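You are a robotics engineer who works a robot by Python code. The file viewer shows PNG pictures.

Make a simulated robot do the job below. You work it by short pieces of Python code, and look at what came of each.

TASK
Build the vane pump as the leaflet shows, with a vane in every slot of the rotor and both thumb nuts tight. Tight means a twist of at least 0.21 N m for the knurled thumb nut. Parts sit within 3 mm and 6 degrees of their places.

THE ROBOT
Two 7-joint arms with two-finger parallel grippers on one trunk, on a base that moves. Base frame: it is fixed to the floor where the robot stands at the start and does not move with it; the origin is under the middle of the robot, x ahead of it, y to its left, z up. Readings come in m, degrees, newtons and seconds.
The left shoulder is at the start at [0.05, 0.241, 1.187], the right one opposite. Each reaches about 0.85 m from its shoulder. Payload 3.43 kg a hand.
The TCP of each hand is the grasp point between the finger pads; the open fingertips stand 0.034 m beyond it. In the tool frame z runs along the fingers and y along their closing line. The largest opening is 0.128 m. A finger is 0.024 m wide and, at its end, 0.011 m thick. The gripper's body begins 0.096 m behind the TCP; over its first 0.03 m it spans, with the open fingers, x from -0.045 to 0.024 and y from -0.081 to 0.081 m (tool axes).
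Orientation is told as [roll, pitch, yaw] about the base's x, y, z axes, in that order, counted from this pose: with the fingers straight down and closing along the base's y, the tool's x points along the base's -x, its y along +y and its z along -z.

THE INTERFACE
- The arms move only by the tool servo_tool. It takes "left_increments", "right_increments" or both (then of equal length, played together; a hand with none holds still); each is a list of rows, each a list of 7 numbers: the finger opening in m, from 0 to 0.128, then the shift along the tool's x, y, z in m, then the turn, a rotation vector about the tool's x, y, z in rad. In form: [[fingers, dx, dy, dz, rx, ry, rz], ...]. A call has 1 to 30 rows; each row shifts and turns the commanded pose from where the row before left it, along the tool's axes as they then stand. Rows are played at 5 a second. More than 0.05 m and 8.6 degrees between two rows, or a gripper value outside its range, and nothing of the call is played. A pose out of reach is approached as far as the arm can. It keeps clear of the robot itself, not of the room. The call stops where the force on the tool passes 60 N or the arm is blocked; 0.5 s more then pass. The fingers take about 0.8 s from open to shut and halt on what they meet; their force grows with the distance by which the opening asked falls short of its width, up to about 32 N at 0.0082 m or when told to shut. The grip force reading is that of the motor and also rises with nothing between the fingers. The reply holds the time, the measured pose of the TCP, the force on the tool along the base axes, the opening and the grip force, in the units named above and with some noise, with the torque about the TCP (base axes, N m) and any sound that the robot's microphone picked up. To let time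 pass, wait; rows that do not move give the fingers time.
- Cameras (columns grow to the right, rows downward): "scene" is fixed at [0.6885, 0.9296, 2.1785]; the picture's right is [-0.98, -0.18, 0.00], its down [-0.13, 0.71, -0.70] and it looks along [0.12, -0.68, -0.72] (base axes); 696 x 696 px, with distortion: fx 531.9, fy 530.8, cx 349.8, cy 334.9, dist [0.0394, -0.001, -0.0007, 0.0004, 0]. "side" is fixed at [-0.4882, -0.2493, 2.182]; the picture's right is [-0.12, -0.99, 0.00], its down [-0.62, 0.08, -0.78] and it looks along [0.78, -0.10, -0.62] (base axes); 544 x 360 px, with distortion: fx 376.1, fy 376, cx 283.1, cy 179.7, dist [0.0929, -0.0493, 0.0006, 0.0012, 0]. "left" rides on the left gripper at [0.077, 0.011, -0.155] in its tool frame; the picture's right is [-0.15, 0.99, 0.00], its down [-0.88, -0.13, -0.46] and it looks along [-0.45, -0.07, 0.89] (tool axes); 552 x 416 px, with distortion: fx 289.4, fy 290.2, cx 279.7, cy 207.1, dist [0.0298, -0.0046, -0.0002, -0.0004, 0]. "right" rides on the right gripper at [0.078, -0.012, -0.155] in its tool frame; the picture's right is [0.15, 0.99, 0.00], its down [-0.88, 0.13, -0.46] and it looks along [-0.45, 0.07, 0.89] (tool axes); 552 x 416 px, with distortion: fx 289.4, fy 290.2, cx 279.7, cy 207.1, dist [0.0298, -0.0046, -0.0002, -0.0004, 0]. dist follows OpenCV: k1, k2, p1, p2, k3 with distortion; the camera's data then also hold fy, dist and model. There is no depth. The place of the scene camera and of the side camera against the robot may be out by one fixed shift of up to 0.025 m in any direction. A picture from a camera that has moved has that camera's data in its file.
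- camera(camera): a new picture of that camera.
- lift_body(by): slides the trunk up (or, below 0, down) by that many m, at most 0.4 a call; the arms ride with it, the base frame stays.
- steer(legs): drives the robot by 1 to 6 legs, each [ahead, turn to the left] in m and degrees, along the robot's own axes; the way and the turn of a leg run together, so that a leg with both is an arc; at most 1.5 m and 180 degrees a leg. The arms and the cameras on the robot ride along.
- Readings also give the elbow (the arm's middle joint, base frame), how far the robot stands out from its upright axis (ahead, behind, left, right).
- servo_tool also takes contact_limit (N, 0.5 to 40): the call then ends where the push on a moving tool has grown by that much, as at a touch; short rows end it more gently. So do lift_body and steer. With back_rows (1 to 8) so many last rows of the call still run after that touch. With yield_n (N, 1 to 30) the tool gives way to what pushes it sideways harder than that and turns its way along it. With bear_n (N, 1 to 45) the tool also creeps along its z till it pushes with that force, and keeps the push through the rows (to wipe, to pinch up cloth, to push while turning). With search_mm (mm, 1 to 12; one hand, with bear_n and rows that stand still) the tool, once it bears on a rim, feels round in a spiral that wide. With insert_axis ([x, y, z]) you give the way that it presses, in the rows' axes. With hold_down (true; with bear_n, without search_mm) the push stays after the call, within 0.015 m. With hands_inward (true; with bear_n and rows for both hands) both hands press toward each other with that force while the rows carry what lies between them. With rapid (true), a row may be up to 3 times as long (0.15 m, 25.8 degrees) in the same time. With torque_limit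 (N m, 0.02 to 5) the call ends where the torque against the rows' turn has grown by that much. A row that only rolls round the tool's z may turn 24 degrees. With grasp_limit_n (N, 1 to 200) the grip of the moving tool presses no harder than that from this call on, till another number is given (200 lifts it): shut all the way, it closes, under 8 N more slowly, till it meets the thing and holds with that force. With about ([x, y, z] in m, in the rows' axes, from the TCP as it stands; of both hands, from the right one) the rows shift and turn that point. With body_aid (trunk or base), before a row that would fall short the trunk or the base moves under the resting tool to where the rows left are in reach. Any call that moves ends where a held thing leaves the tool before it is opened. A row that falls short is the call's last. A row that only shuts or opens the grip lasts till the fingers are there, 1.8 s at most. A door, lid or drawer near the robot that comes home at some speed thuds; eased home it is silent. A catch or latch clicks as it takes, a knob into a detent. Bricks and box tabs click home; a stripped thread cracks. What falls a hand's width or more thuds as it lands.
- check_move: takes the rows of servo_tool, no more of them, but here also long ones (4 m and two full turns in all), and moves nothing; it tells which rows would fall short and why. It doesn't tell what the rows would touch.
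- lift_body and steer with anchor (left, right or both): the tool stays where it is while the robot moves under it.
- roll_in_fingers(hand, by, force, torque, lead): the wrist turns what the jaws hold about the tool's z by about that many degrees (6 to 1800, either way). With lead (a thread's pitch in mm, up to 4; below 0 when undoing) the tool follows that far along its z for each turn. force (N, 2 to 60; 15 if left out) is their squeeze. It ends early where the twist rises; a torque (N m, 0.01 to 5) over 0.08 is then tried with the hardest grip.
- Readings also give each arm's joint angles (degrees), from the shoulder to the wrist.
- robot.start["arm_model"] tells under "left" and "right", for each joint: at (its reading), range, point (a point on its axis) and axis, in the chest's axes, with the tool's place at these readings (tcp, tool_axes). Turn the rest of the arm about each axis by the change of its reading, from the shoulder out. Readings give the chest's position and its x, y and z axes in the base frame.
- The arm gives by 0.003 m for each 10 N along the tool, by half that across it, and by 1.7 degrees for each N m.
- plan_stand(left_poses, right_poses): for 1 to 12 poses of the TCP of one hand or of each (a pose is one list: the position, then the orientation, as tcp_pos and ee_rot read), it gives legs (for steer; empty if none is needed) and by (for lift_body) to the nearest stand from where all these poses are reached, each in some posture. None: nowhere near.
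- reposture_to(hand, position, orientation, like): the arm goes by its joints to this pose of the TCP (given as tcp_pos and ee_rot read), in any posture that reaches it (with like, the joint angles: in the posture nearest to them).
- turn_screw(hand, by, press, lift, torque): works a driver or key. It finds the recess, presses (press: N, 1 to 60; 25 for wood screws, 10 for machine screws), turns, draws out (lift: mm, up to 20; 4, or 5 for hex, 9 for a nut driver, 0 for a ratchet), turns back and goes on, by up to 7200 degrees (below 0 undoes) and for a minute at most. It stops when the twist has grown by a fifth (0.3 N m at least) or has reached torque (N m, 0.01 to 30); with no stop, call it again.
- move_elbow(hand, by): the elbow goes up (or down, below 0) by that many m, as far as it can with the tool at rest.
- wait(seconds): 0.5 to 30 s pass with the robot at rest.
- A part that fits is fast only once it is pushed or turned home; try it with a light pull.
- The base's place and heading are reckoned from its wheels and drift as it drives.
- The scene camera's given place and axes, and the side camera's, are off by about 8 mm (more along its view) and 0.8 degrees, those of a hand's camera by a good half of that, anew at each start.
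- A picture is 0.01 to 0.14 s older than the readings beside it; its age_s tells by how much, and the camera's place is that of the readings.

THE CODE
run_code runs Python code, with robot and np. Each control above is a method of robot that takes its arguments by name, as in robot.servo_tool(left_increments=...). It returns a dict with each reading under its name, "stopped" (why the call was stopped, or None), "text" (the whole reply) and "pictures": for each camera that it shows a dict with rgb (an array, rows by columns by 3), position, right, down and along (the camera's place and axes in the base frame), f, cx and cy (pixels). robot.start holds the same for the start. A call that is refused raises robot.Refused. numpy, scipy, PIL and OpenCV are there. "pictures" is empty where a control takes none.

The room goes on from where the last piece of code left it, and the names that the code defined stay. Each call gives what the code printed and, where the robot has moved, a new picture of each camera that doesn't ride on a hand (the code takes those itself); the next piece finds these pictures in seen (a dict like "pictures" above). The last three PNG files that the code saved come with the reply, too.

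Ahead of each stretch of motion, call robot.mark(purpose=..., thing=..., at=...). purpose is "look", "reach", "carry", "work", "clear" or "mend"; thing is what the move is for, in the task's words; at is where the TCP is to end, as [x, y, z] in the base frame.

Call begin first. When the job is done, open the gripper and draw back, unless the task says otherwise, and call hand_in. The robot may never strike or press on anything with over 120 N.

Request:
begin()

```text
The code runs in /workdir/runs/start0.
t: 0.0
left_tcp_pos: [0.2777, 0.1273, 1.1536]
left_ee_rot: [-0.1, -0.1, 0.1]
left_ft_force: [-0.5, 0.1, -0.6]
left_torque: [0.01, -0.01, -0.02]
left_finger_gap: 0.1281
left_grip_force: 0.0
left_joint angles: [118.0, 38.2, -75.3, 123.3, -53.1, 102.6, -87.6]
left_elbow: [0.2762, 0.4193, 1.3147]
right_tcp_pos: [0.2446, -0.4427, 1.0805]
right_ee_rot: [0.0, 0.0, 0.1]
right_ft_force: [0.4, -0.3, 0.8]
right_torque: [-0.02, 0.01, 0.0]
right_finger_gap: 0.1282
right_grip_force: 0.1
right_joint angles: [46.7, 120.5, -32.8, 127.0, 117.0, -91.4, 17.3]
right_elbow: [-0.0428, -0.5147, 1.3017]
trunk travel left (down, up): [-0.358, 0.043]
robot x, y, heading: [0.0009, 0.0002, -0.2]
stands out: [0.342, 0.28, 0.482, 0.582]
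chest position: [-0.0005, -0.0004, 1.1881]
chest axes: [[1.0, 0.0, 0.0], [0.0, 1.0, 0.0], [0.0, 0.0, 1.0]]
at 0 s; pictures: scene, side
```

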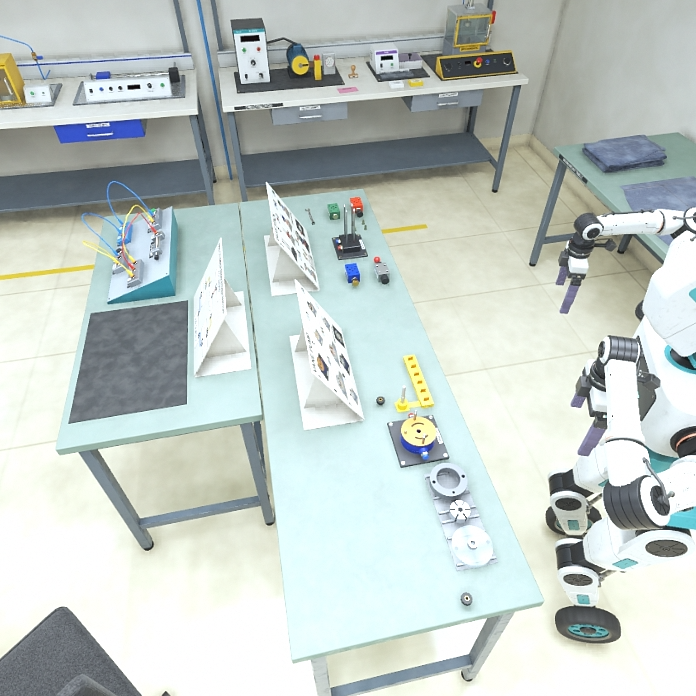

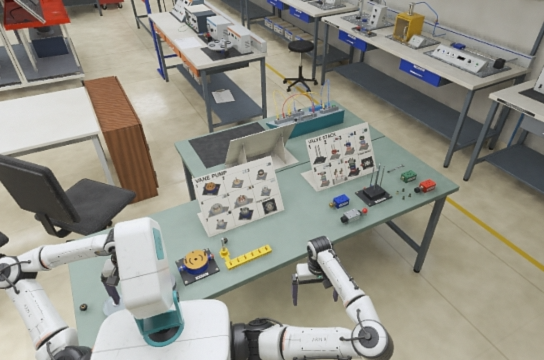

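```python
from PIL import Image
import cv2
print(robot.start.keys())
print(robot.start['arm_model'])
P={}
for c in ['scene','side','left','right']:
    r=robot.camera(camera=c)
    P[c]=r['pictures'][c]
    print(c,{k:v for k,v in P[c].items() if k!='rgb'})
def save(img,name,crop=None,s=1):
    if crop: img=img[crop[1]:crop[3],crop[0]:crop[2]]
    im=Image.fromarray(np.ascontiguousarray(img))
    if s!=1: im=im.resize((int(im.width*s),int(im.height*s)),Image.LANCZOS)
    im.save(name)
save(P['left']['rgb'],'l.png',s=2)
save(P['right']['rgb'],'r.png',s=2)
save(P['scene']['rgb'],'s.png',crop=(270,270,550,630),s=3.5)
```

```text
dict_keys(['stopped', 'text', 't', 'left_tcp_pos', 'left_ee_rot', 'left_ft_force', 'left_torque', 'left_finger_gap', 'left_grip_force', 'left_joint angles', 'left_elbow', 'right_tcp_pos', 'right_ee_rot', 'right_ft_force', 'right_torque', 'right_finger_gap', 'right_grip_force', 'right_joint angles', 'right_elbow', 'trunk travel left (down, up)', 'robot x, y, heading', 'stands out', 'chest position', 'chest axes', 'pictures', 'arm_model'])
{'left': {'at': [117.99, 38.19, -75.28, 123.33, -53.07, 102.6, -87.63], 'range': [[-66.0, 170.0], [-23.0, 147.0], [-147.0, 147.0], [2.0, 144.0], [-164.0, 164.0], [-115.0, 115.0], [-172.0, 172.0]], 'point': [[0.05, 0.1768, 0.0], [0.05, 0.2412, 0.0], [0.1145, 0.2986, 0.0343], [0.2733, 0.4176, 0.1245], [0.2856, 0.326, 0.1572], [0.2774, 0.1271, 0.2019], [0.2774, 0.1271, 0.1469]], 'axis': [[0.0, -1.0, 0.0], [-0.4693, 0.0, 0.883], [-0.694, -0.6183, -0.3689], [0.5927, -0.1997, -0.7803], [0.0399, 0.9749, -0.2192], [0.9992, -0.041, -0.0006], [0.0006, 0.001, 1.0]], 'slides': [False, False, False, False, False, False, False], 'tcp': [0.2773, 0.1269, -0.0341], 'tool_axes': [[-1.0, -0.0004, 0.0006], [-0.0004, 1.0, -0.001], [-0.0006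, -0.001, -1.0]]}, 'right': {'at': [46.72, 120.52, -32.81, 126.97, 116.98, -91.37, 17.34], 'range': [[-66.0, 170.0], [-23.0, 147.0], [-147.0, 147.0], [2.0, 144.0], [-164.0, 164.0], [-115.0, 115.0], [-172.0, 172.0]], 'point': [[0.05, -0.1767, 0.0], [0.05, -0.2411, 0.0], [0.0156, -0.3213, 0.0324], [-0.0463, -0.5137, 0.1138], [0.0504, -0.5022, 0.1251], [0.2451, -0.4413, 0.13], [0.2451, -0.4413, 0.075]], 'axis': [[0.0, -1.0, 0.0], [-0.6855, 0.0, -0.728], [-0.3697, -0.8615, 0.3481], [-0.1557, 0.4268, 0.8908], [0.9542, 0.2982, 0.0239], [0.2983, -0.9545, 0.0001], [0.0, -0.0001, -1.0]], 'slides': [False, False, False, False, False, False, False], 'tcp': [0.2451, -0.4413, -0.106], 'tool_axes': [[-1.0, -0.0002, 0.0], [-0.0002, 1.0, -0.0001], [0.0, -0.0001, -1.0]]}}
scene {'position': array([0.6885, 0.9296, 2.1785]), 'right': array([-0.9842, -0.1771,  0.    ]), 'down': array([-0.1273,  0.7072, -0.6954]), 'along': array([ 0.1232, -0.6844, -0.7186]), 'f': 531.9, 'cx': 349.8, 'cy': 334.9, 'fy': 530.8, 'dist': array([ 0.0394, -0.001 , -0.0007,  0.0004,  0.    ]), 'model': 'radial', 'age_s': 0.134}
side {'position': array([-0.4882, -0.2493,  2.182 ]), 'right': array([-0.1219, -0.9925,  0.    ]), 'down': array([-0.617 ,  0.0758, -0.7833]), 'along': array([ 0.7775, -0.0955, -0.6216]), 'f': 376.1, 'cx': 283.1, 'cy': 179.7, 'fy': 376.0, 'dist': array([ 0.0929, -0.0493,  0.0006,  0.0012,  0.    ]), 'model': 'radial', 'age_s': 0.108}
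left {'position': array([0.1995, 0.1379, 1.3087]), 'right': array([ 0.1462,  0.9893, -0.0018]), 'down': array([ 0.8805, -0.1294,  0.4561]), 'along': array([ 0.451 , -0.0682, -0.8899]), 'f': 289.4, 'cx': 279.7, 'cy': 207.1, 'fy': 290.2, 'dist': array([ 0.0298, -0.0046, -0.0002, -0.0004,  0.    ]), 'model': 'radial', 'age_s': 0.119}
right {'position': array([ 0.1679, -0.4531,  1.2366]), 'right': array([-0.1481,  0.989 ,  0.001 ]), 'down': array([0.8801, 0.1314, 0.4562]), 'along': array([ 0.451 ,  0.0684, -0.8899]), 'f': 289.4, 'cx': 279.7, 'cy': 207.1, 'fy': 290.2, 'dist': array([ 0.0298, -0.0046, -0.0002, -0.0004,  0.    ]), 'model': 'radial', 'age_s': 0.131}
at 0 s; pictures: l.png, r.png, s.png
```

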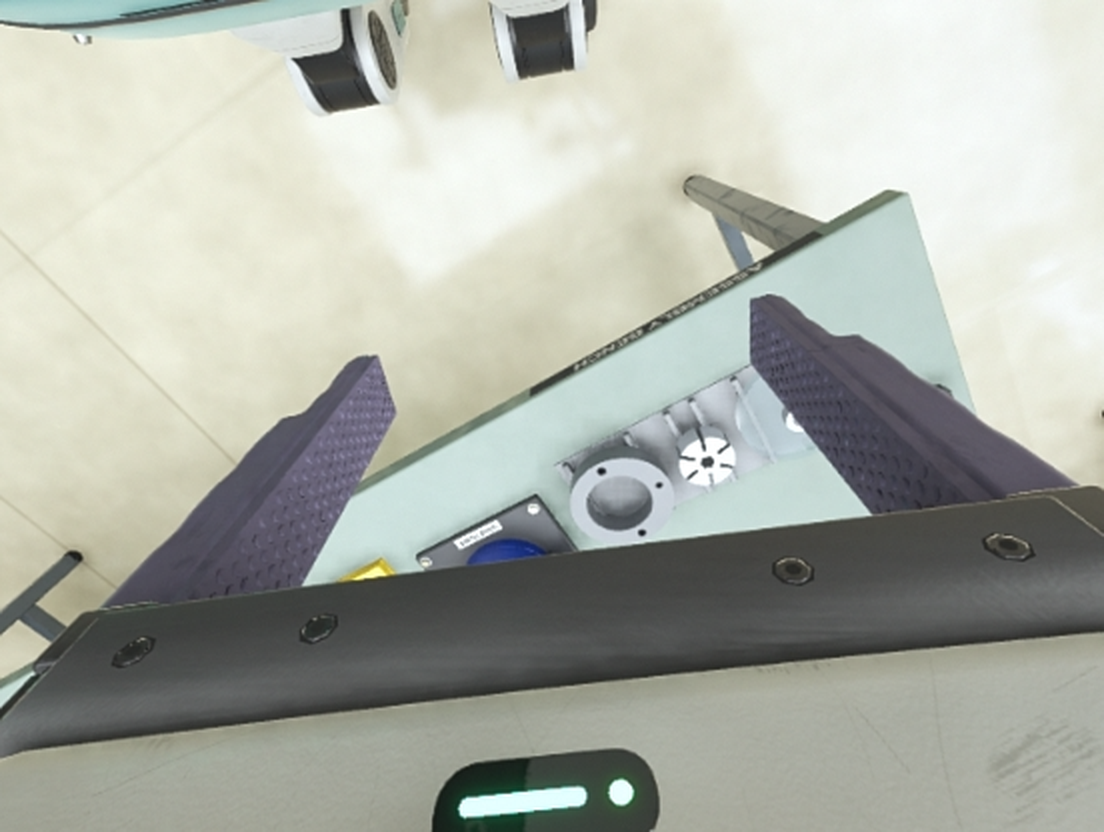

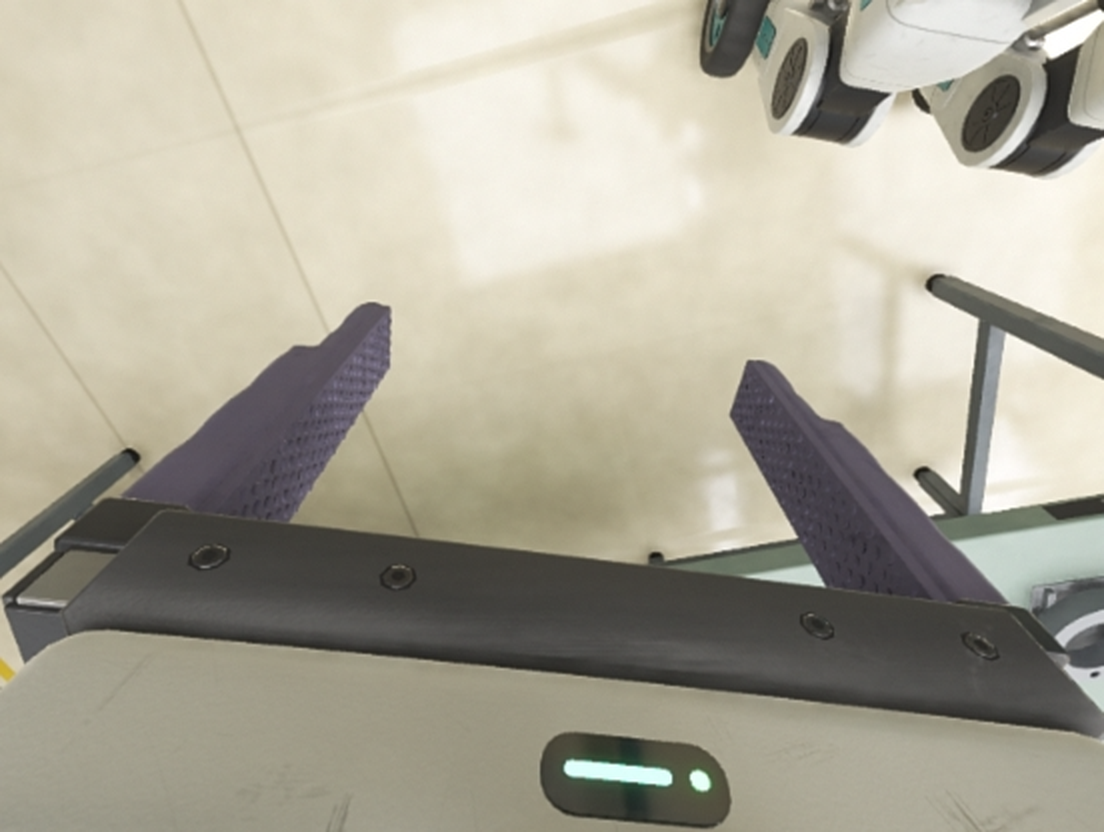

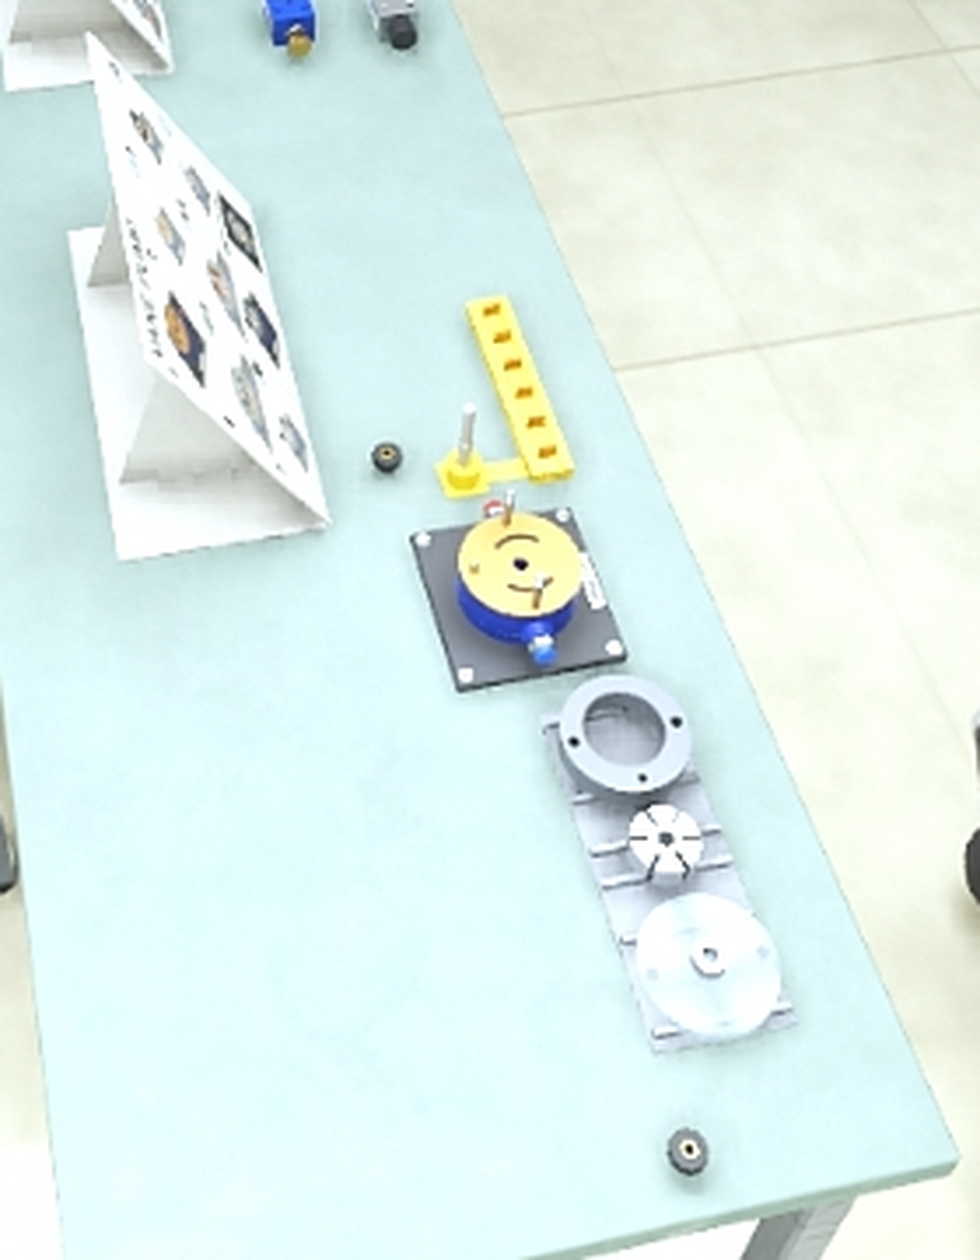

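```python
def stack(c,n=8):
    a=[robot.camera(camera=c)['pictures'][c] for i in range(n)]
    p=dict(a[0]); p['rgb']=np.clip(np.mean([x['rgb'].astype(float) for x in a],0)+.5,0,255).astype(np.uint8)
    return p
S0=stack('scene',12); D0=stack('side',12); L0=stack('left',6); R0=stack('right',4)
save(D0['rgb'],'d.png',crop=(180,145,300,245),s=9)
save(D0['rgb'],'d2.png',crop=(60,210,300,330),s=5)
save(S0['rgb'],'s.png',crop=(360,340,480,500),s=7)
```

```text
at 0 s; pictures: d.png, d2.png, s.png
```

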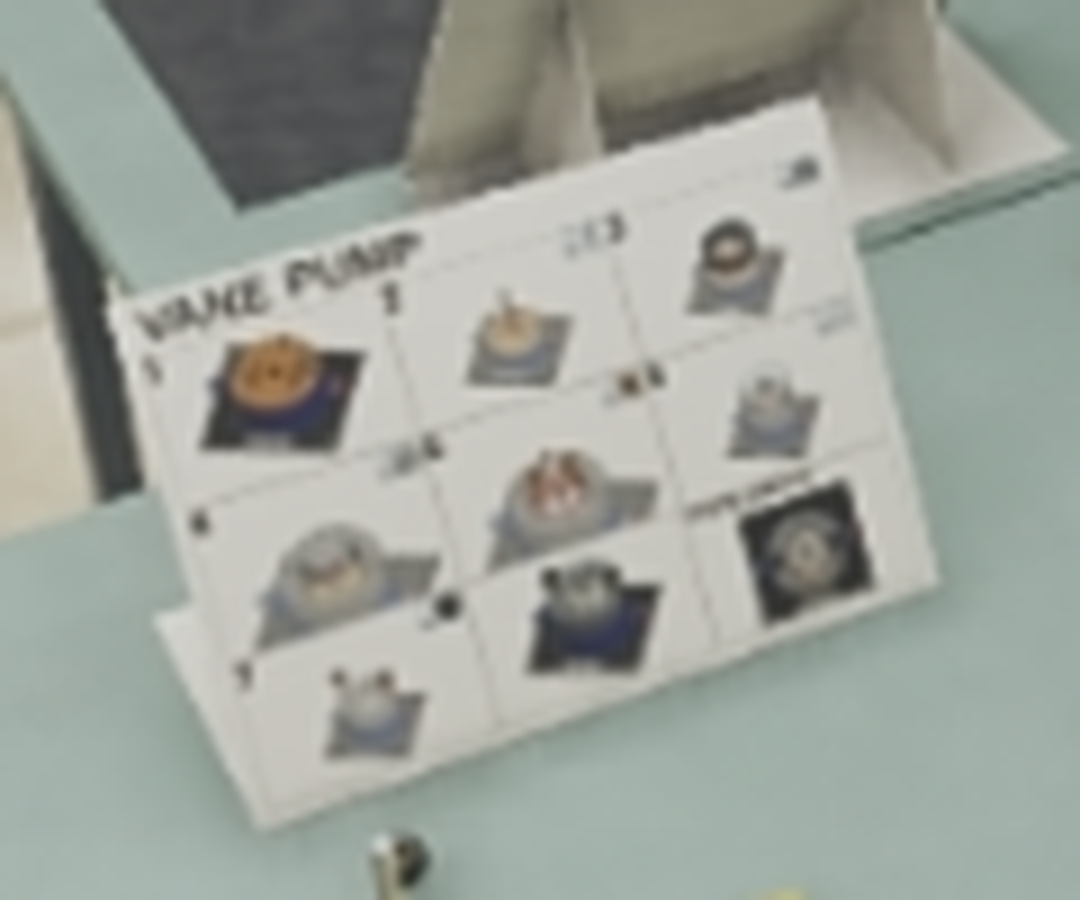

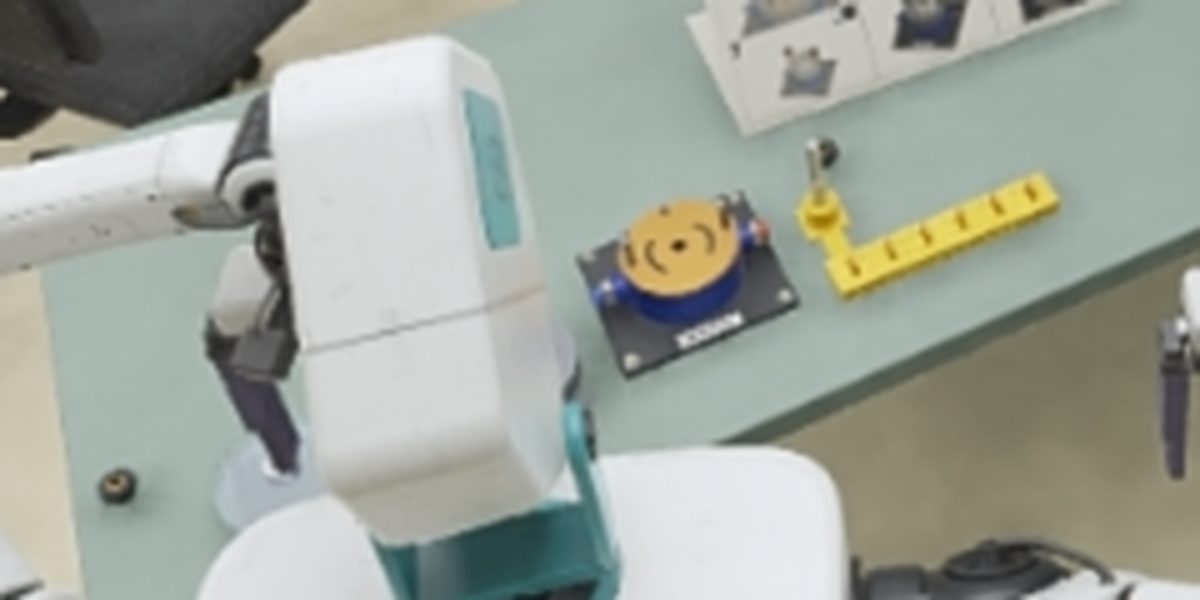

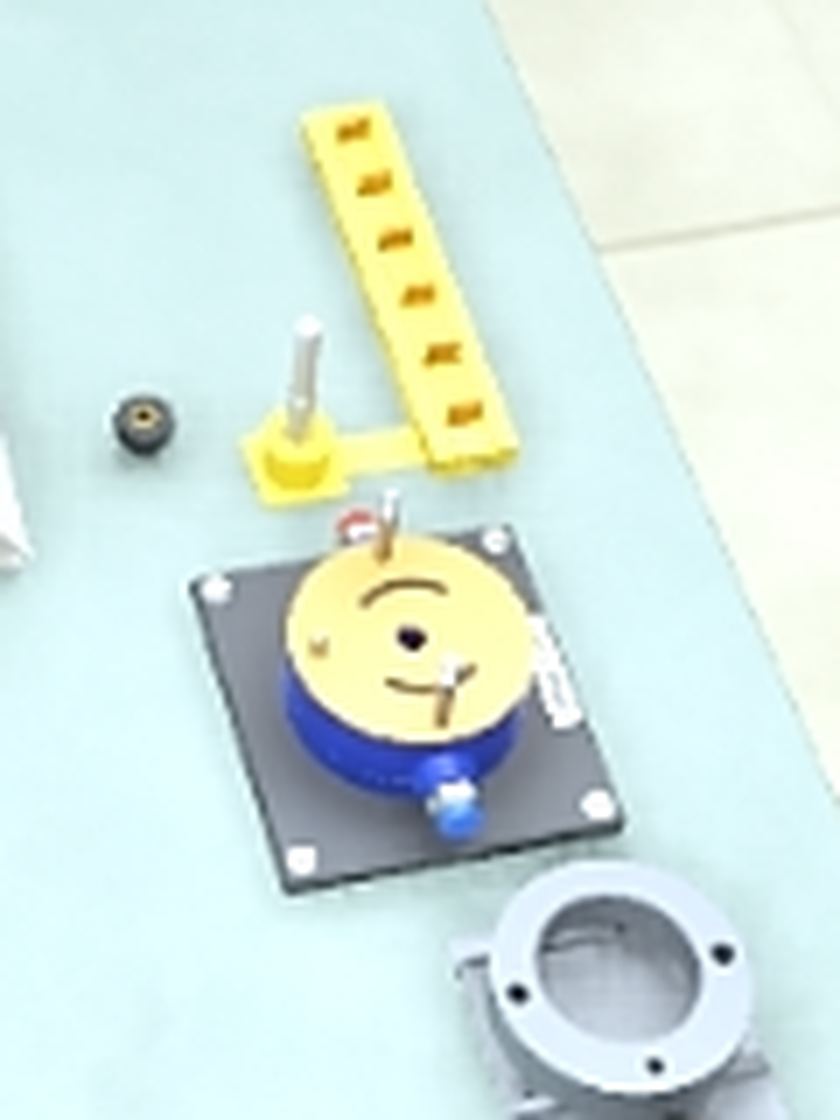

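```python
from scipy.spatial.transform import Rotation as Rot, Slerp
np.set_printoptions(precision=4,suppress=True,linewidth=160)
def KR(p):
    K=np.array([[p['f'],0,p['cx']],[0,p.get('fy',p['f']),p['cy']],[0,0,1.]])
    R=np.array([p['right'],p['down'],p['along']],float)
    u,s,vt=np.linalg.svd(R); R=u@vt
    return K,R,np.array(p['position'],float),np.array(p['dist'],float)
def ray(p,uv):
    K,R,C,d=KR(p)
    x=cv2.undistortPoints(np.array([[uv]],float),K,d)[0,0]
    v=R.T@np.array([x[0],x[1],1]); return C,v/np.linalg.norm(v)
def proj(p,X):
    K,R,C,d=KR(p)
    X=np.atleast_2d(np.array(X,float))
    Xc=(X-C)@R.T
    return cv2.projectPoints(Xc,np.zeros(3),np.zeros(3),K,d)[0][:,0]
def onz(p,uv,z):
    C,v=ray(p,uv); return C+v*(z-C[2])/v[2]
def tri(obs):
    A=np.zeros((3,3));b=np.zeros(3)
    rs=[ray(p,uv) for p,uv in obs]
    for C,v in rs:
        M=np.eye(3)-np.outer(v,v);A+=M;b+=M@C
    X=np.linalg.solve(A,b)
    return X,[round(float(np.linalg.norm(np.cross(X-C,v))),4) for C,v in rs]
def cp(uv,crop,s): return ((uv[0]+.5)/s-.5+crop[0],(uv[1]+.5)/s-.5+crop[1])
s_=lambda u,v:(S0,cp((u,v),(360,340),7))
s3=lambda u,v:(S0,cp((u,v),(270,270),3.5))
d_=lambda u,v:(D0,cp((u,v),(60,210),5))
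d1=lambda u,v:(D0,cp((u,v),(180,145),9))
l_=lambda u,v:(L0,cp((u,v),(0,0),2))
print('hole',tri([s_(411,637),d_(679,245)]))
print('screw near-left',tri([s_(597,804),d_(632,360),l_(533,509)]))
print('screw near-right',tri([s_(495,541),d_(786,296),l_(426,562)]))
print('screw far-left',tri([s_(301,860),d_(589,261)]))
print('nut1',tri([s_(143,415),d_(823,148)]))
print('nut2',tri([s3(689,1149),d_(116,481)]))
print('shaft top',tri([s_(309,325),d_(812,146)]))
print('vane1',tri([s_(465,410),d_(853,266)]))
print('vane6',tri([s_(354,127),d_(1032,187)]))
print('rotor',tri([s3(666,838),l_(707,461)]))
print('ring holes',tri([s3(676,721),l_(601,470)]),tri([s3(642,777),l_(659,485)]),tri([s3(573,741),l_(641,532)]))
print('table corner',tri([s3(957,1157),l_(908,194)]))
print('leaflet',tri([s3(328,524),d1(262,830)]),tri([s3(146,357),d1(107,303)]),tri([s3(88,33),d1(815,97)]))
print('cover',onz(*s3(709,955),0.82))
```

```text
hole (array([0.6524, 0.0097, 0.8512]), [0.0082, 0.0082])
screw near-left (array([0.566 , 0.0511, 0.806 ]), [0.0057, 0.0105, 0.0049])
screw near-right (array([ 0.619 , -0.0791,  0.8043]), [0.0078, 0.0104, 0.0028])
screw far-left (array([0.6856, 0.0977, 0.8052]), [0.0068, 0.0068])
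nut1 (array([ 0.7827, -0.1134,  0.8173]), [0.0093, 0.0093])
nut2 (array([0.4975, 0.4435, 0.8225]), [0.0066, 0.0066])
shaft top (array([ 0.7117, -0.1121,  0.8985]), [0.0079, 0.0079])
vane1 (array([ 0.6376, -0.1414,  0.8166]), [0.0079, 0.0079])
vane6 (array([ 0.7062, -0.3086,  0.8172]), [0.0111, 0.0111])
rotor (array([0.5145, 0.2329, 0.83  ]), [0.0025, 0.0025])
ring holes (array([0.5102, 0.1307, 0.8285]), [0.0018, 0.0018]) (array([0.5349, 0.1854, 0.8302]), [0.0019, 0.0019]) (array([0.5903, 0.1634, 0.8296]), [0.0013, 0.0013])
table corner (array([0.3037, 0.4109, 0.794 ]), [0.0042, 0.0042])
leaflet (array([ 0.8238, -0.0364,  0.8015]), [0.009, 0.009]) (array([0.9637, 0.0162, 1.0643]), [0.0081, 0.0081]) (array([ 1.1114, -0.3725,  1.0576]), [0.0123, 0.0123])
cover [0.4811 0.3109 0.82  ]
at 0 s; pictures: none, as the robot has not moved
```

```python
th=np.radians(22); U=np.array([np.cos(th),np.sin(th),0]); V=np.array([-np.sin(th),np.cos(th),0])
def uv(X): return np.array([X@U,X@V,X[2]])
for n,X in [('leg foot L',onz(*l_(692,185),0)),('leg foot R',onz(R0,(935/2,284/2),0)),('far leg',onz(R0,(922/2,475/2),0)),('right leg',onz(R0,(655/2,556/2),0)),('leg foot scene',onz(S0,(467,678),0)),
            ('wheel FL',onz(S0,(588,630),0.09)),('wheel FL front',onz(S0,(556,621),0.09)),('wheel FR front',onz(S0,(546,520),0.09)),('wheel FR front R',onz(R0,(720/2,76/2),0.09))]:
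    print(n,X,uv(X))
save(S0['rgb'],'s.png',crop=(420,180,696,696),s=2.5)
save(S0['rgb'],'s2.png',crop=(410,450,510,620),s=7)
save(L0['rgb'],'l.png',crop=(200,170,420,290),s=5)
```

```text
leg foot L [0.3681 0.3914 0.    ] [0.4879 0.225  0.    ]
leg foot R [ 0.3691  0.3879 -0.    ] [ 0.4875  0.2214 -0.    ]
far leg [0.8295 0.5681 0.    ] [0.9819 0.216  0.    ]
right leg [ 1.1863 -0.0346  0.    ] [ 1.087  -0.4765  0.    ]
leg foot scene [0.3679 0.4173 0.    ] [0.4974 0.2491 0.    ]
wheel FL [-0.0318  0.2146  0.09  ] [0.0509 0.2108 0.09  ]
wheel FL front [0.0747 0.2064 0.09  ] [0.1466 0.1634 0.09  ]
wheel FR front [ 0.0781 -0.1697  0.09  ] [ 0.0089 -0.1866  0.09  ]
wheel FR front R [ 0.0717 -0.1902  0.09  ] [-0.0047 -0.2032  0.09  ]
at 0 s; pictures: s.png, s2.png, l.png
```

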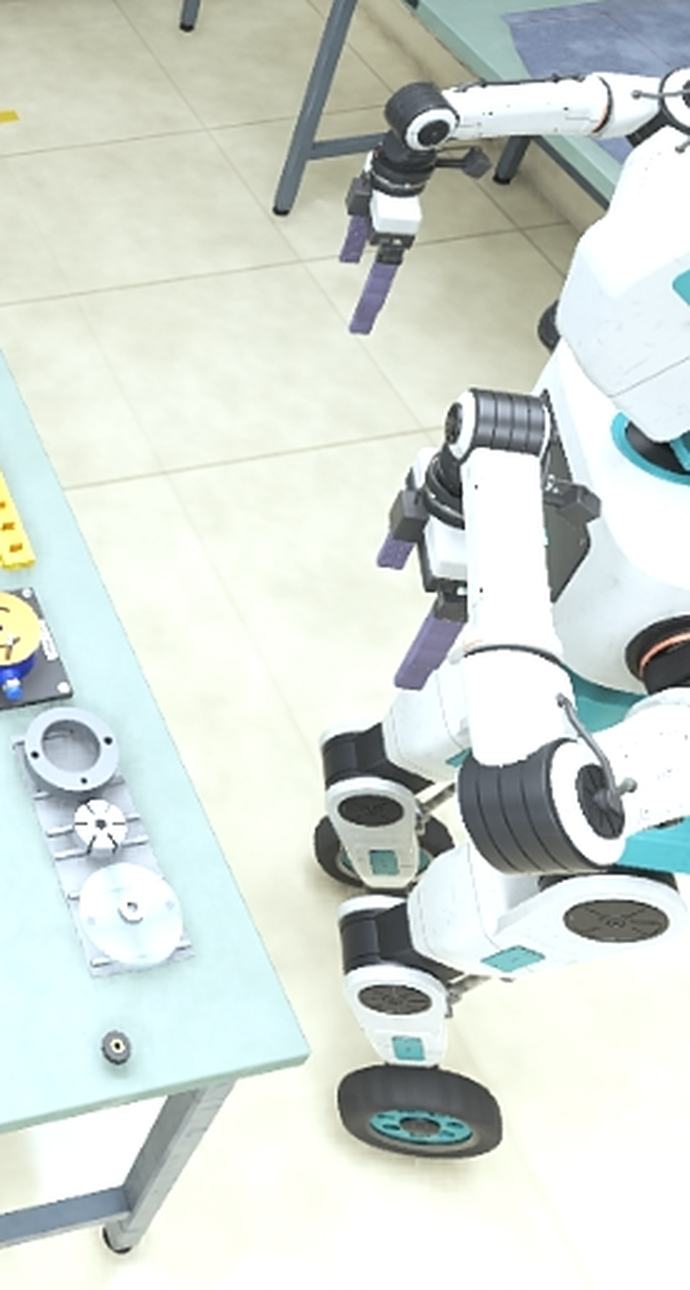

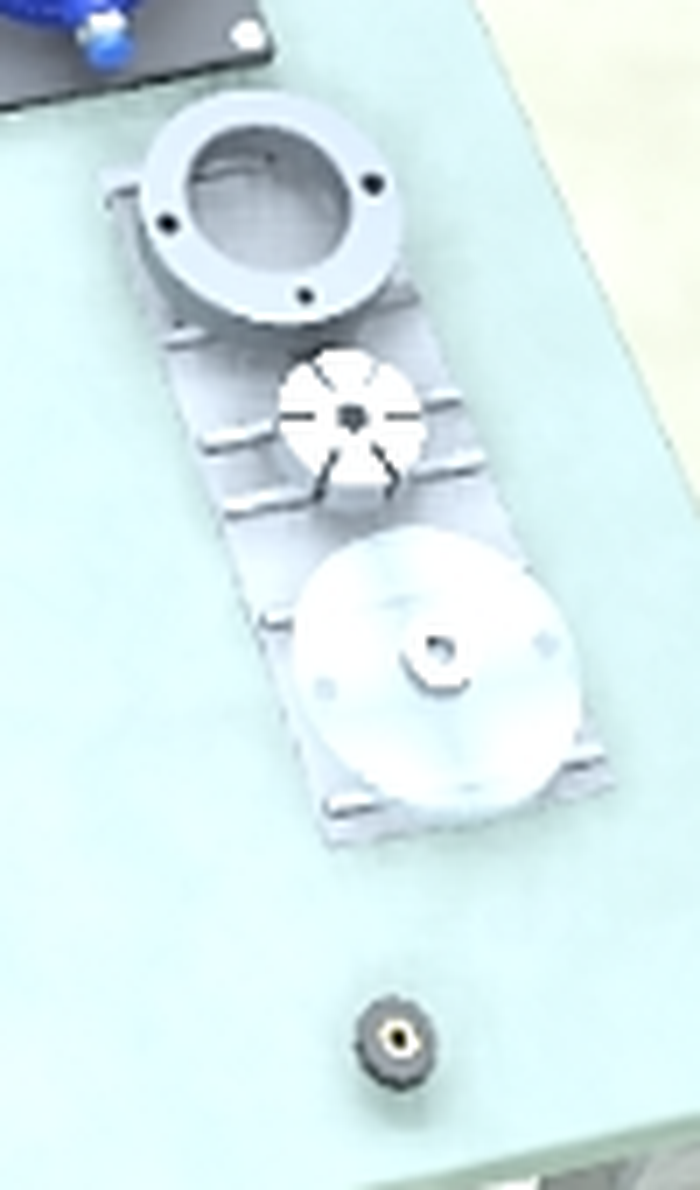

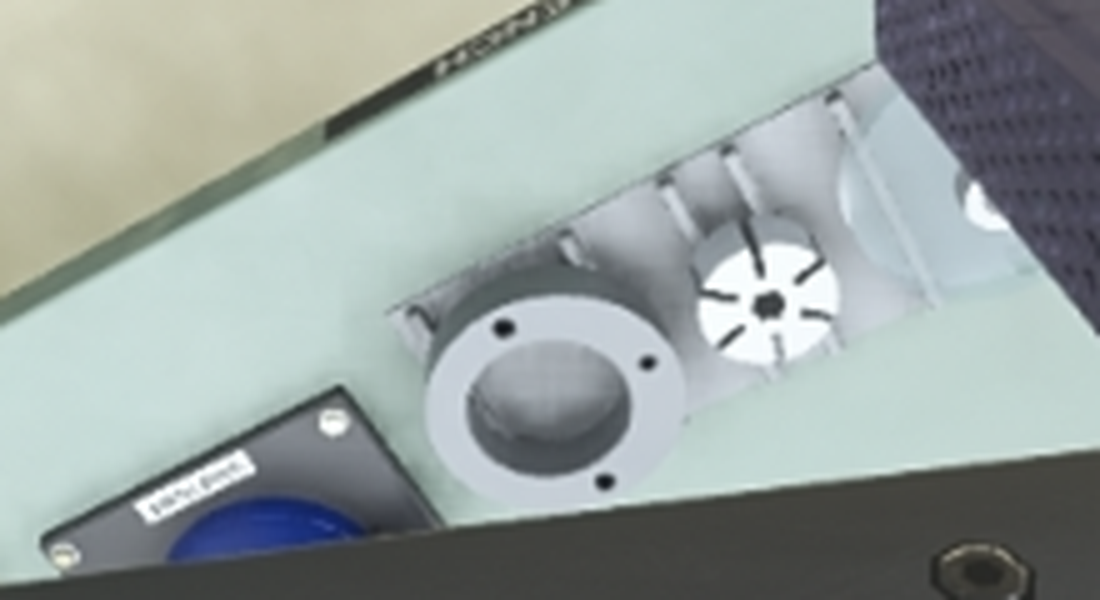

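```python
r=robot.camera(camera='right'); print(r['text']); print(r.keys())
R_NOM=np.diag([-1.,1,-1])
def rotm(rpy): return Rot.from_euler('xyz',rpy,degrees=True).as_matrix()@R_NOM
def rpy(R): return Rot.from_matrix(R@R_NOM).as_euler('xyz',degrees=True)
a=[robot.camera(camera='right') for i in range(8)]
for x in a: print(x.get('t'),x.get('right_tcp_pos'),x.get('right_ee_rot'),x['pictures']['right']['position'],x['pictures']['right']['along'])
print('green table',onz(S0,(556,148),0.78),onz(S0,(660,255),0.78))
ps=robot.plan_stand(left_poses=[[0.4975,0.4435,0.84,0,0,22],[0.48,0.31,0.85,0,0,60],[0.55,0.147,0.85,0,0,60],[0.652,0.01,0.9,0,0,-30],[0.652,0.01,1.0,0,0,-30]],
   right_poses=[[0.652,0.01,0.9,0,0,22],[0.652,0.01,1.0,0,0,22],[0.783,-0.113,0.84,0,0,22],[0.706,-0.309,0.85,0,0,22]])
print(ps)
```

```text
taken
dict_keys(['stopped', 'text', 'taken', 'pictures'])
None None None [ 0.1679 -0.4531  1.2366] [ 0.451   0.0684 -0.8899]
None None None [ 0.1679 -0.4531  1.2366] [ 0.451   0.0684 -0.8899]
None None None [ 0.1679 -0.4531  1.2366] [ 0.451   0.0684 -0.8899]
None None None [ 0.1679 -0.4531  1.2366] [ 0.451   0.0684 -0.8899]
None None None [ 0.1679 -0.4531  1.2366] [ 0.451   0.0684 -0.8899]
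None None None [ 0.1679 -0.4531  1.2366] [ 0.451   0.0684 -0.8899]
None None None [ 0.1679 -0.4531  1.2366] [ 0.451   0.0684 -0.8899]
None None None [ 0.1679 -0.4531  1.2366] [ 0.451   0.0684 -0.8899]
green table [ 0.0732 -2.0001  0.78  ] [-0.2739 -1.0946  0.78  ]
{'stopped': None, 'text': 'legs: [[0.0, -18.4], [0.2372, 0.0], [0.0, 33.4]]\nby: 0.0', 'legs': [[0.0, -18.4], [0.2372, 0.0], [0.0, 33.4]], 'by': 0.0, 'pictures': {}}
at 0 s; pictures: scene, side
```

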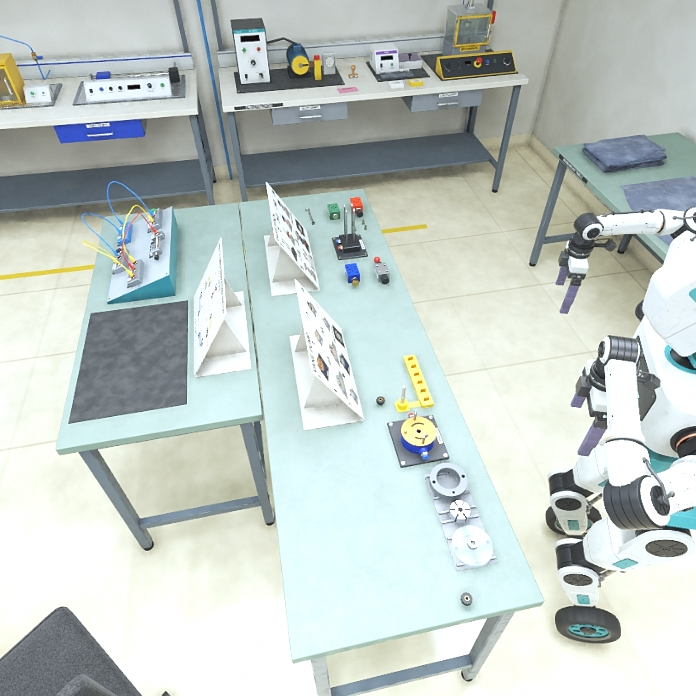

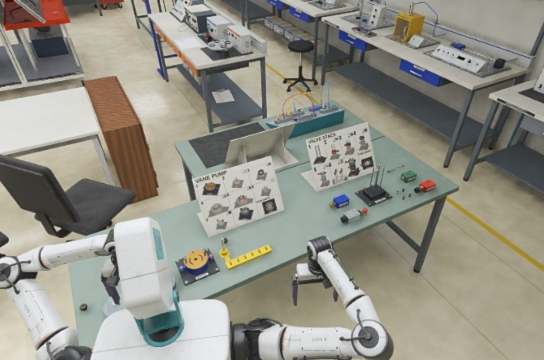

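```python
robot.mark(purpose='reach',thing='vane pump kit on the bench',at=[0.617,-0.423,1.08])
r=robot.steer(legs=[[0,-25],[0.248,0],[0,47]])
print(r['text'])
LAST=r
L1=stack('left',6); R1=stack('right',6)
save(L1['rgb'],'l.png',s=2); save(R1['rgb'],'r.png',s=2)
for p in (L1,R1): print({k:v for k,v in p.items() if k!='rgb'})
```

```text
t: 5.3
left_tcp_pos: [0.4255, 0.1204, 1.153]
left_ee_rot: [-0.1, 0.0, 23.6]
left_ft_force: [-0.1, -0.2, 0.4]
left_torque: [0.03, 0.03, -0.01]
left_finger_gap: 0.1281
left_grip_force: 0.0
left_joint angles: [117.9, 38.2, -75.2, 123.4, -53.1, 102.6, -87.6]
left_elbow: [0.3053, 0.3868, 1.3115]
right_tcp_pos: [0.6247, -0.4125, 1.0809]
right_ee_rot: [0.1, 0.0, 23.7]
right_ft_force: [0.0, -0.5, -0.5]
right_torque: [0.04, -0.01, 0.01]
right_finger_gap: 0.1282
right_grip_force: 0.0
right_joint angles: [46.7, 120.5, -32.7, 127.0, 117.0, -91.4, 17.4]
right_elbow: [0.3861, -0.5957, 1.3016]
trunk travel left (down, up): [-0.358, 0.043]
robot x, y, heading: [0.2228, -0.1057, 23.4]
stands out: [0.342, 0.28, 0.482, 0.583]
chest position: [0.2237, -0.1061, 1.1875]
chest axes: [[0.9164, 0.4002, 0.0002], [-0.4002, 0.9164, 0.0002], [-0.0001, -0.0002, 1.0]]
{'position': array([0.3499, 0.1008, 1.3081]), 'right': array([-0.2616,  0.9652, -0.0008]), 'down': array([0.8596, 0.2334, 0.4546]), 'along': array([ 0.439 ,  0.1182, -0.8907]), 'f': 289.4, 'cx': 279.7, 'cy': 207.1, 'fy': 290.2, 'dist': array([ 0.0298, -0.0046, -0.0002, -0.0004,  0.    ]), 'model': 'radial', 'age_s': 0.106}
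{'position': array([ 0.5602, -0.4537,  1.236 ]), 'right': array([-0.5305,  0.8476, -0.0003]), 'down': array([0.7539, 0.4721, 0.4569]), 'along': array([ 0.3875,  0.2421, -0.8895]), 'f': 289.4, 'cx': 279.7, 'cy': 207.1, 'fy': 290.2, 'dist': array([ 0.0298, -0.0046, -0.0002, -0.0004,  0.    ]), 'model': 'radial', 'age_s': 0.118}
at 5 s; pictures: scene, side, l.png, r.png
```

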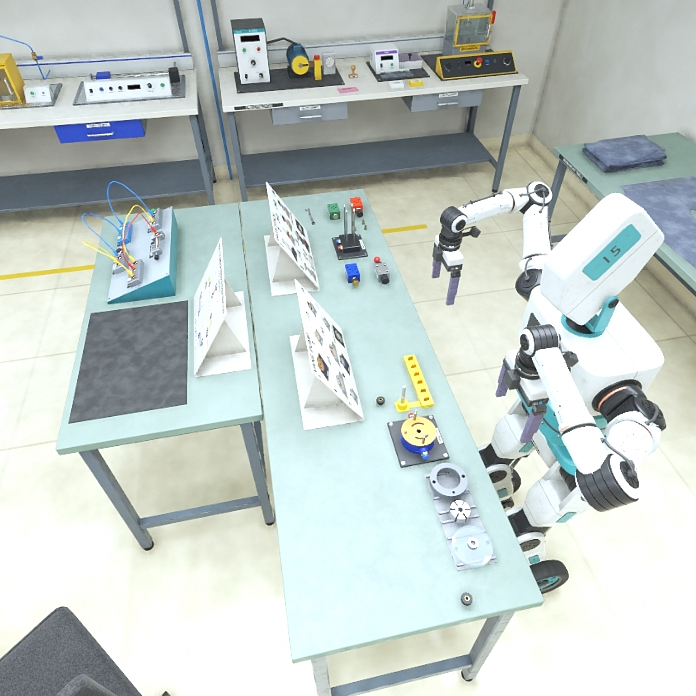

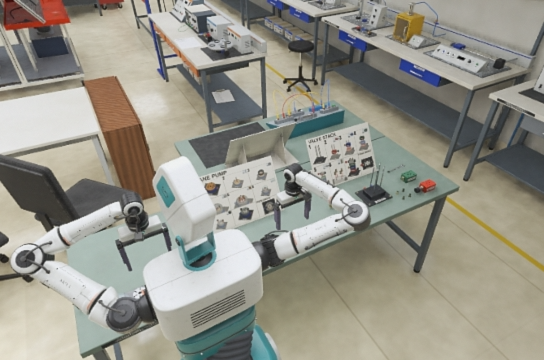

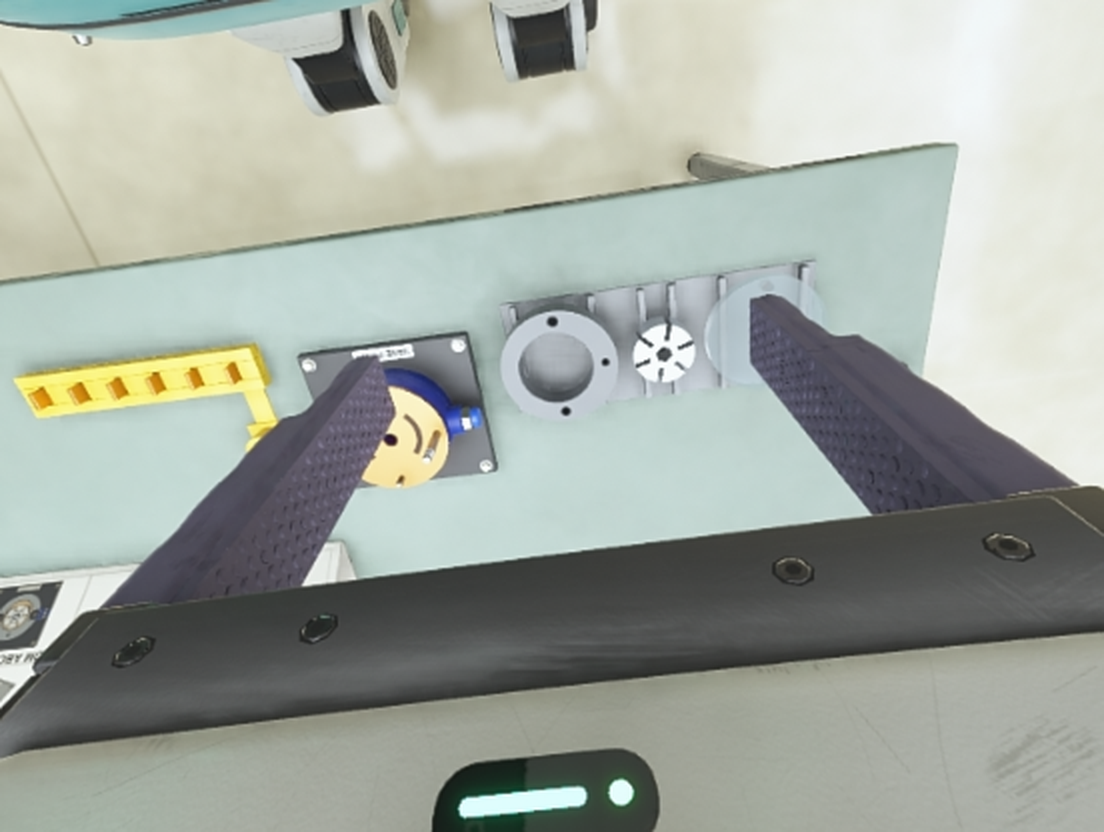

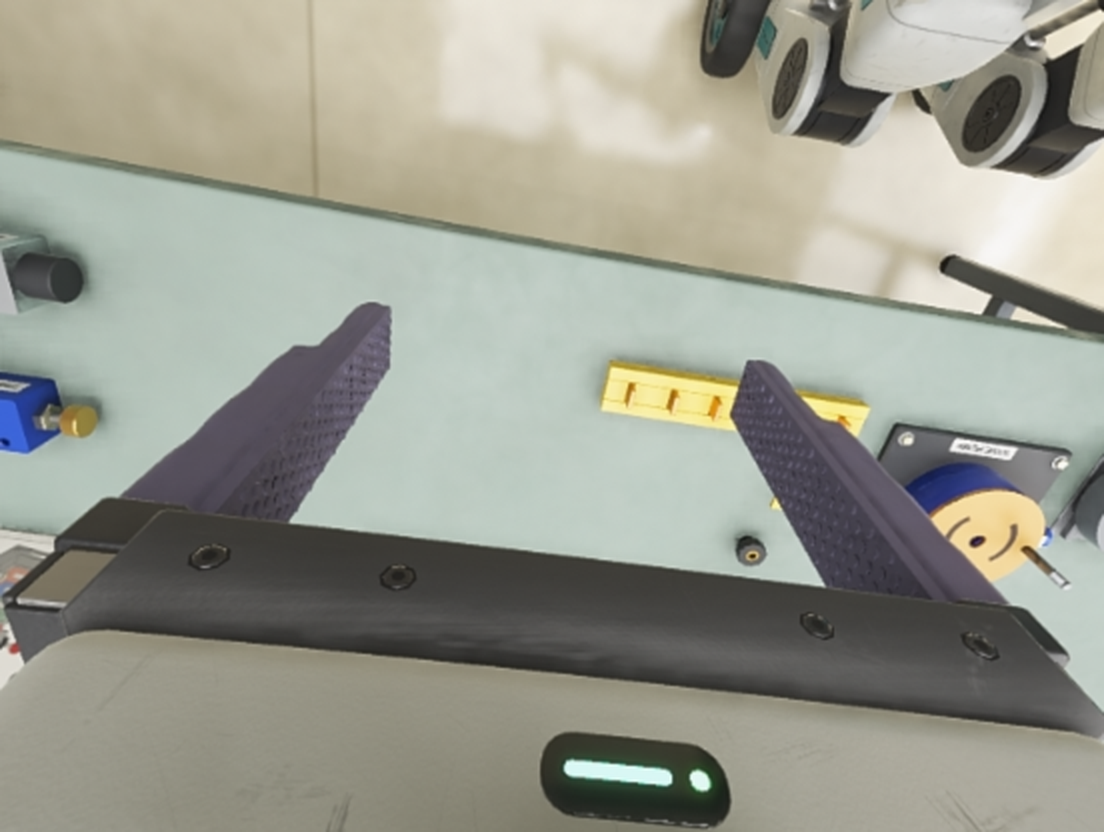

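```python
def W(u,v,z): return U*u+V*v+np.array([0,0,z])
def Rz(a): return Rot.from_euler('z',a,degrees=True).as_matrix()
def ori(yaw,tilt=0,roll=0): return rotm([roll,-tilt,yaw])
def meas(r,h): return np.array(r[h+'_tcp_pos'],float),rotm(r[h+'_ee_rot'])
CMD={h:meas(LAST,h) for h in ('left','right')}; GAP={'left':0.128,'right':0.128}
LOG=[]
def rows_from(start,poses):
    p,R=start; rows=[]
    for g,q,Q in poses:
        rows.append([float(g),*map(float,R.T@(q-p)),*map(float,Rot.from_matrix(R.T@Q).as_rotvec())]); p,R=q,Q
    return rows
def line(start,g0,p1,R1,g1,step=0.04,rstep=8.0,n=None,rv=None):
    p0,R0=start
    if rv is None: rv=Rot.from_matrix(R1@R0.T).as_rotvec()
    if n is None: n=max(1,int(np.ceil(np.linalg.norm(p1-p0)/step-1e-6)),int(np.ceil(np.degrees(np.linalg.norm(rv))/rstep)))
    return [(g0+(g1-g0)*k/n,p0+(p1-p0)*k/n,Rot.from_rotvec(rv*k/n).as_matrix()@R0) for k in range(1,n+1)]
def show(r,h):
    p,R=meas(r,h)
    print('t',r['t'],'stop:',r['stopped'],'| pos',p,'rot',r[h+'_ee_rot'],'F',r[h+'_ft_force'],'T',r[h+'_torque'],'gap',r[h+'_finger_gap'],'grip',r[h+'_grip_force'])
    print('   meas-cmd mm',np.round((p-CMD[h][0])*1000,1),'deg',np.round(np.degrees(Rot.from_matrix(R@CMD[h][1].T).as_rotvec()),2),'q',r[h+'_joint angles'],'chest',r['chest position'])
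    known=('t:','left_','right_','trunk travel','robot x','stands out','chest ')
    for l in r['text'].splitlines():
        if not l.startswith(known): print('   >>',l)
def play(h,poses,check=False,**kw):
    global LAST
    rows=rows_from(CMD[h],poses)
    if check:
        print(robot.check_move(**{h+'_increments':rows})['text']); return
    r=robot.servo_tool(**{h+'_increments':rows},**kw)
    CMD[h]=(poses[-1][1].copy(),poses[-1][2].copy()); GAP[h]=poses[-1][0]
    LAST=r; LOG.append((h,CMD[h],{k:v for k,v in r.items() if k!='pictures'})); show(r,h)
    return r
def to(h,p,R=None,g=None,**k):
    return line(CMD[h],GAP[h],np.array(p,float),CMD[h][1] if R is None else R,GAP[h] if g is None else g,**k)
PICS={}
def snap(h,name,n=6):
    p=stack(h,n); p['cmd']=(CMD[h][0].copy(),CMD[h][1].copy()); p['meas']=meas(LAST,h); p['hand']=h; p['q']=LAST[h+'_joint angles']; p['gap']=LAST[h+'_finger_gap']; PICS[name]=p; return p
for h,p,n in (('left',L1,'L1'),('right',R1,'R1')):
    p['cmd']=CMD[h]; p['meas']=meas(LAST,h); p['hand']=h; p['q']=LAST[h+'_joint angles']; p['gap']=0.128; PICS[n]=p
tp=W(0.71,-0.55,1.06)
ps=to('right',tp,ori(20,40))
play('right',ps,check=True)
```

```text
every row is in reach
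at 5 s; pictures: scene, side
```

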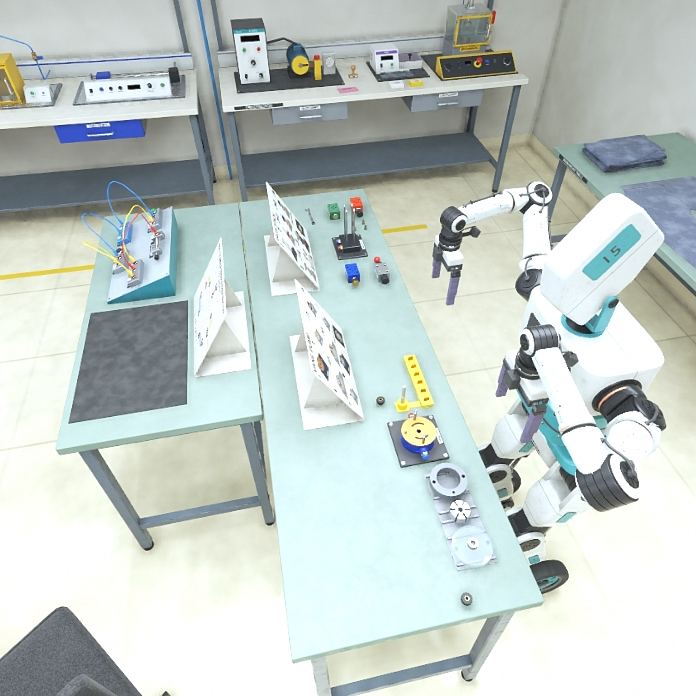

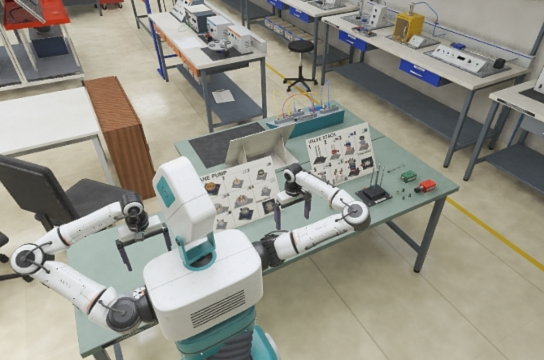

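```python
CAMT={}
for h,pp,rr in (('left',L1,LAST),('right',R1,LAST)):
    K,Rc,C,d=KR(pp); p,R=meas(rr,h)
    CAMT[h]=(R.T@(C-p),Rc@R)
    K,Rc,C,d=KR(P[h]); p,R=meas(robot.start,h)
    print(h,CAMT[h][0],R.T@(C-p)); print(CAMT[h][1],Rc@R)
def fake(h,p,R):
    q=dict(P[h]); Rc=CAMT[h][1]@R.T
    q.update(position=p+R@CAMT[h][0],right=Rc[0],down=Rc[1],along=Rc[2]); return q
A=np.array([0.8238,-0.0364,0.8015]);B=np.array([0.9637,0.0162,1.061]);Cc=np.array([1.1114,-0.3725,1.061])
ims=[]
for tp,Rr in [(W(0.71,-0.55,1.06),ori(20,40)),(W(0.75,-0.55,1.08),ori(20,45)),(W(0.76,-0.55,1.06),ori(20,36)),(W(0.75,-0.54,1.10),ori(20,55))]:
    q=fake('right',tp,Rr); im=R1['rgb'].copy()
    for a in np.linspace(0,1,4):
        for X,Y in ((A+a*(Cc-B),B+a*(Cc-B)),(A+a*.9*(B-A),A+a*.9*(B-A)+Cc-B)):
            x=proj(q,[X,Y]).astype(int); cv2.line(im,tuple(map(int,x[0])),tuple(map(int,x[1])),(255,0,0),1)
    ims.append(im)
save(np.vstack([np.hstack(ims[:2]),np.hstack(ims[2:])]),'a.png')
```

```text
left [ 0.0771  0.012  -0.1551] [ 0.0779  0.0105 -0.1553]
[[-0.1467  0.9892 -0.0009]
 [-0.8811 -0.1311 -0.4544]
 [-0.4496 -0.0659  0.8908]] [[-0.1479  0.989   0.0003]
 [-0.881  -0.1317 -0.4543]
 [-0.4493 -0.0675  0.8908]]
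right [ 0.0756 -0.0115 -0.1551] [ 0.0767 -0.0103 -0.1561]
[[ 0.1451  0.9894  0.0021]
 [-0.8801  0.13   -0.4567]
 [-0.4521  0.0644  0.8896]] [[ 0.1464  0.9892 -0.001 ]
 [-0.8804  0.1298 -0.4562]
 [-0.4511  0.0676  0.8899]]
at 5 s; pictures: a.png
```

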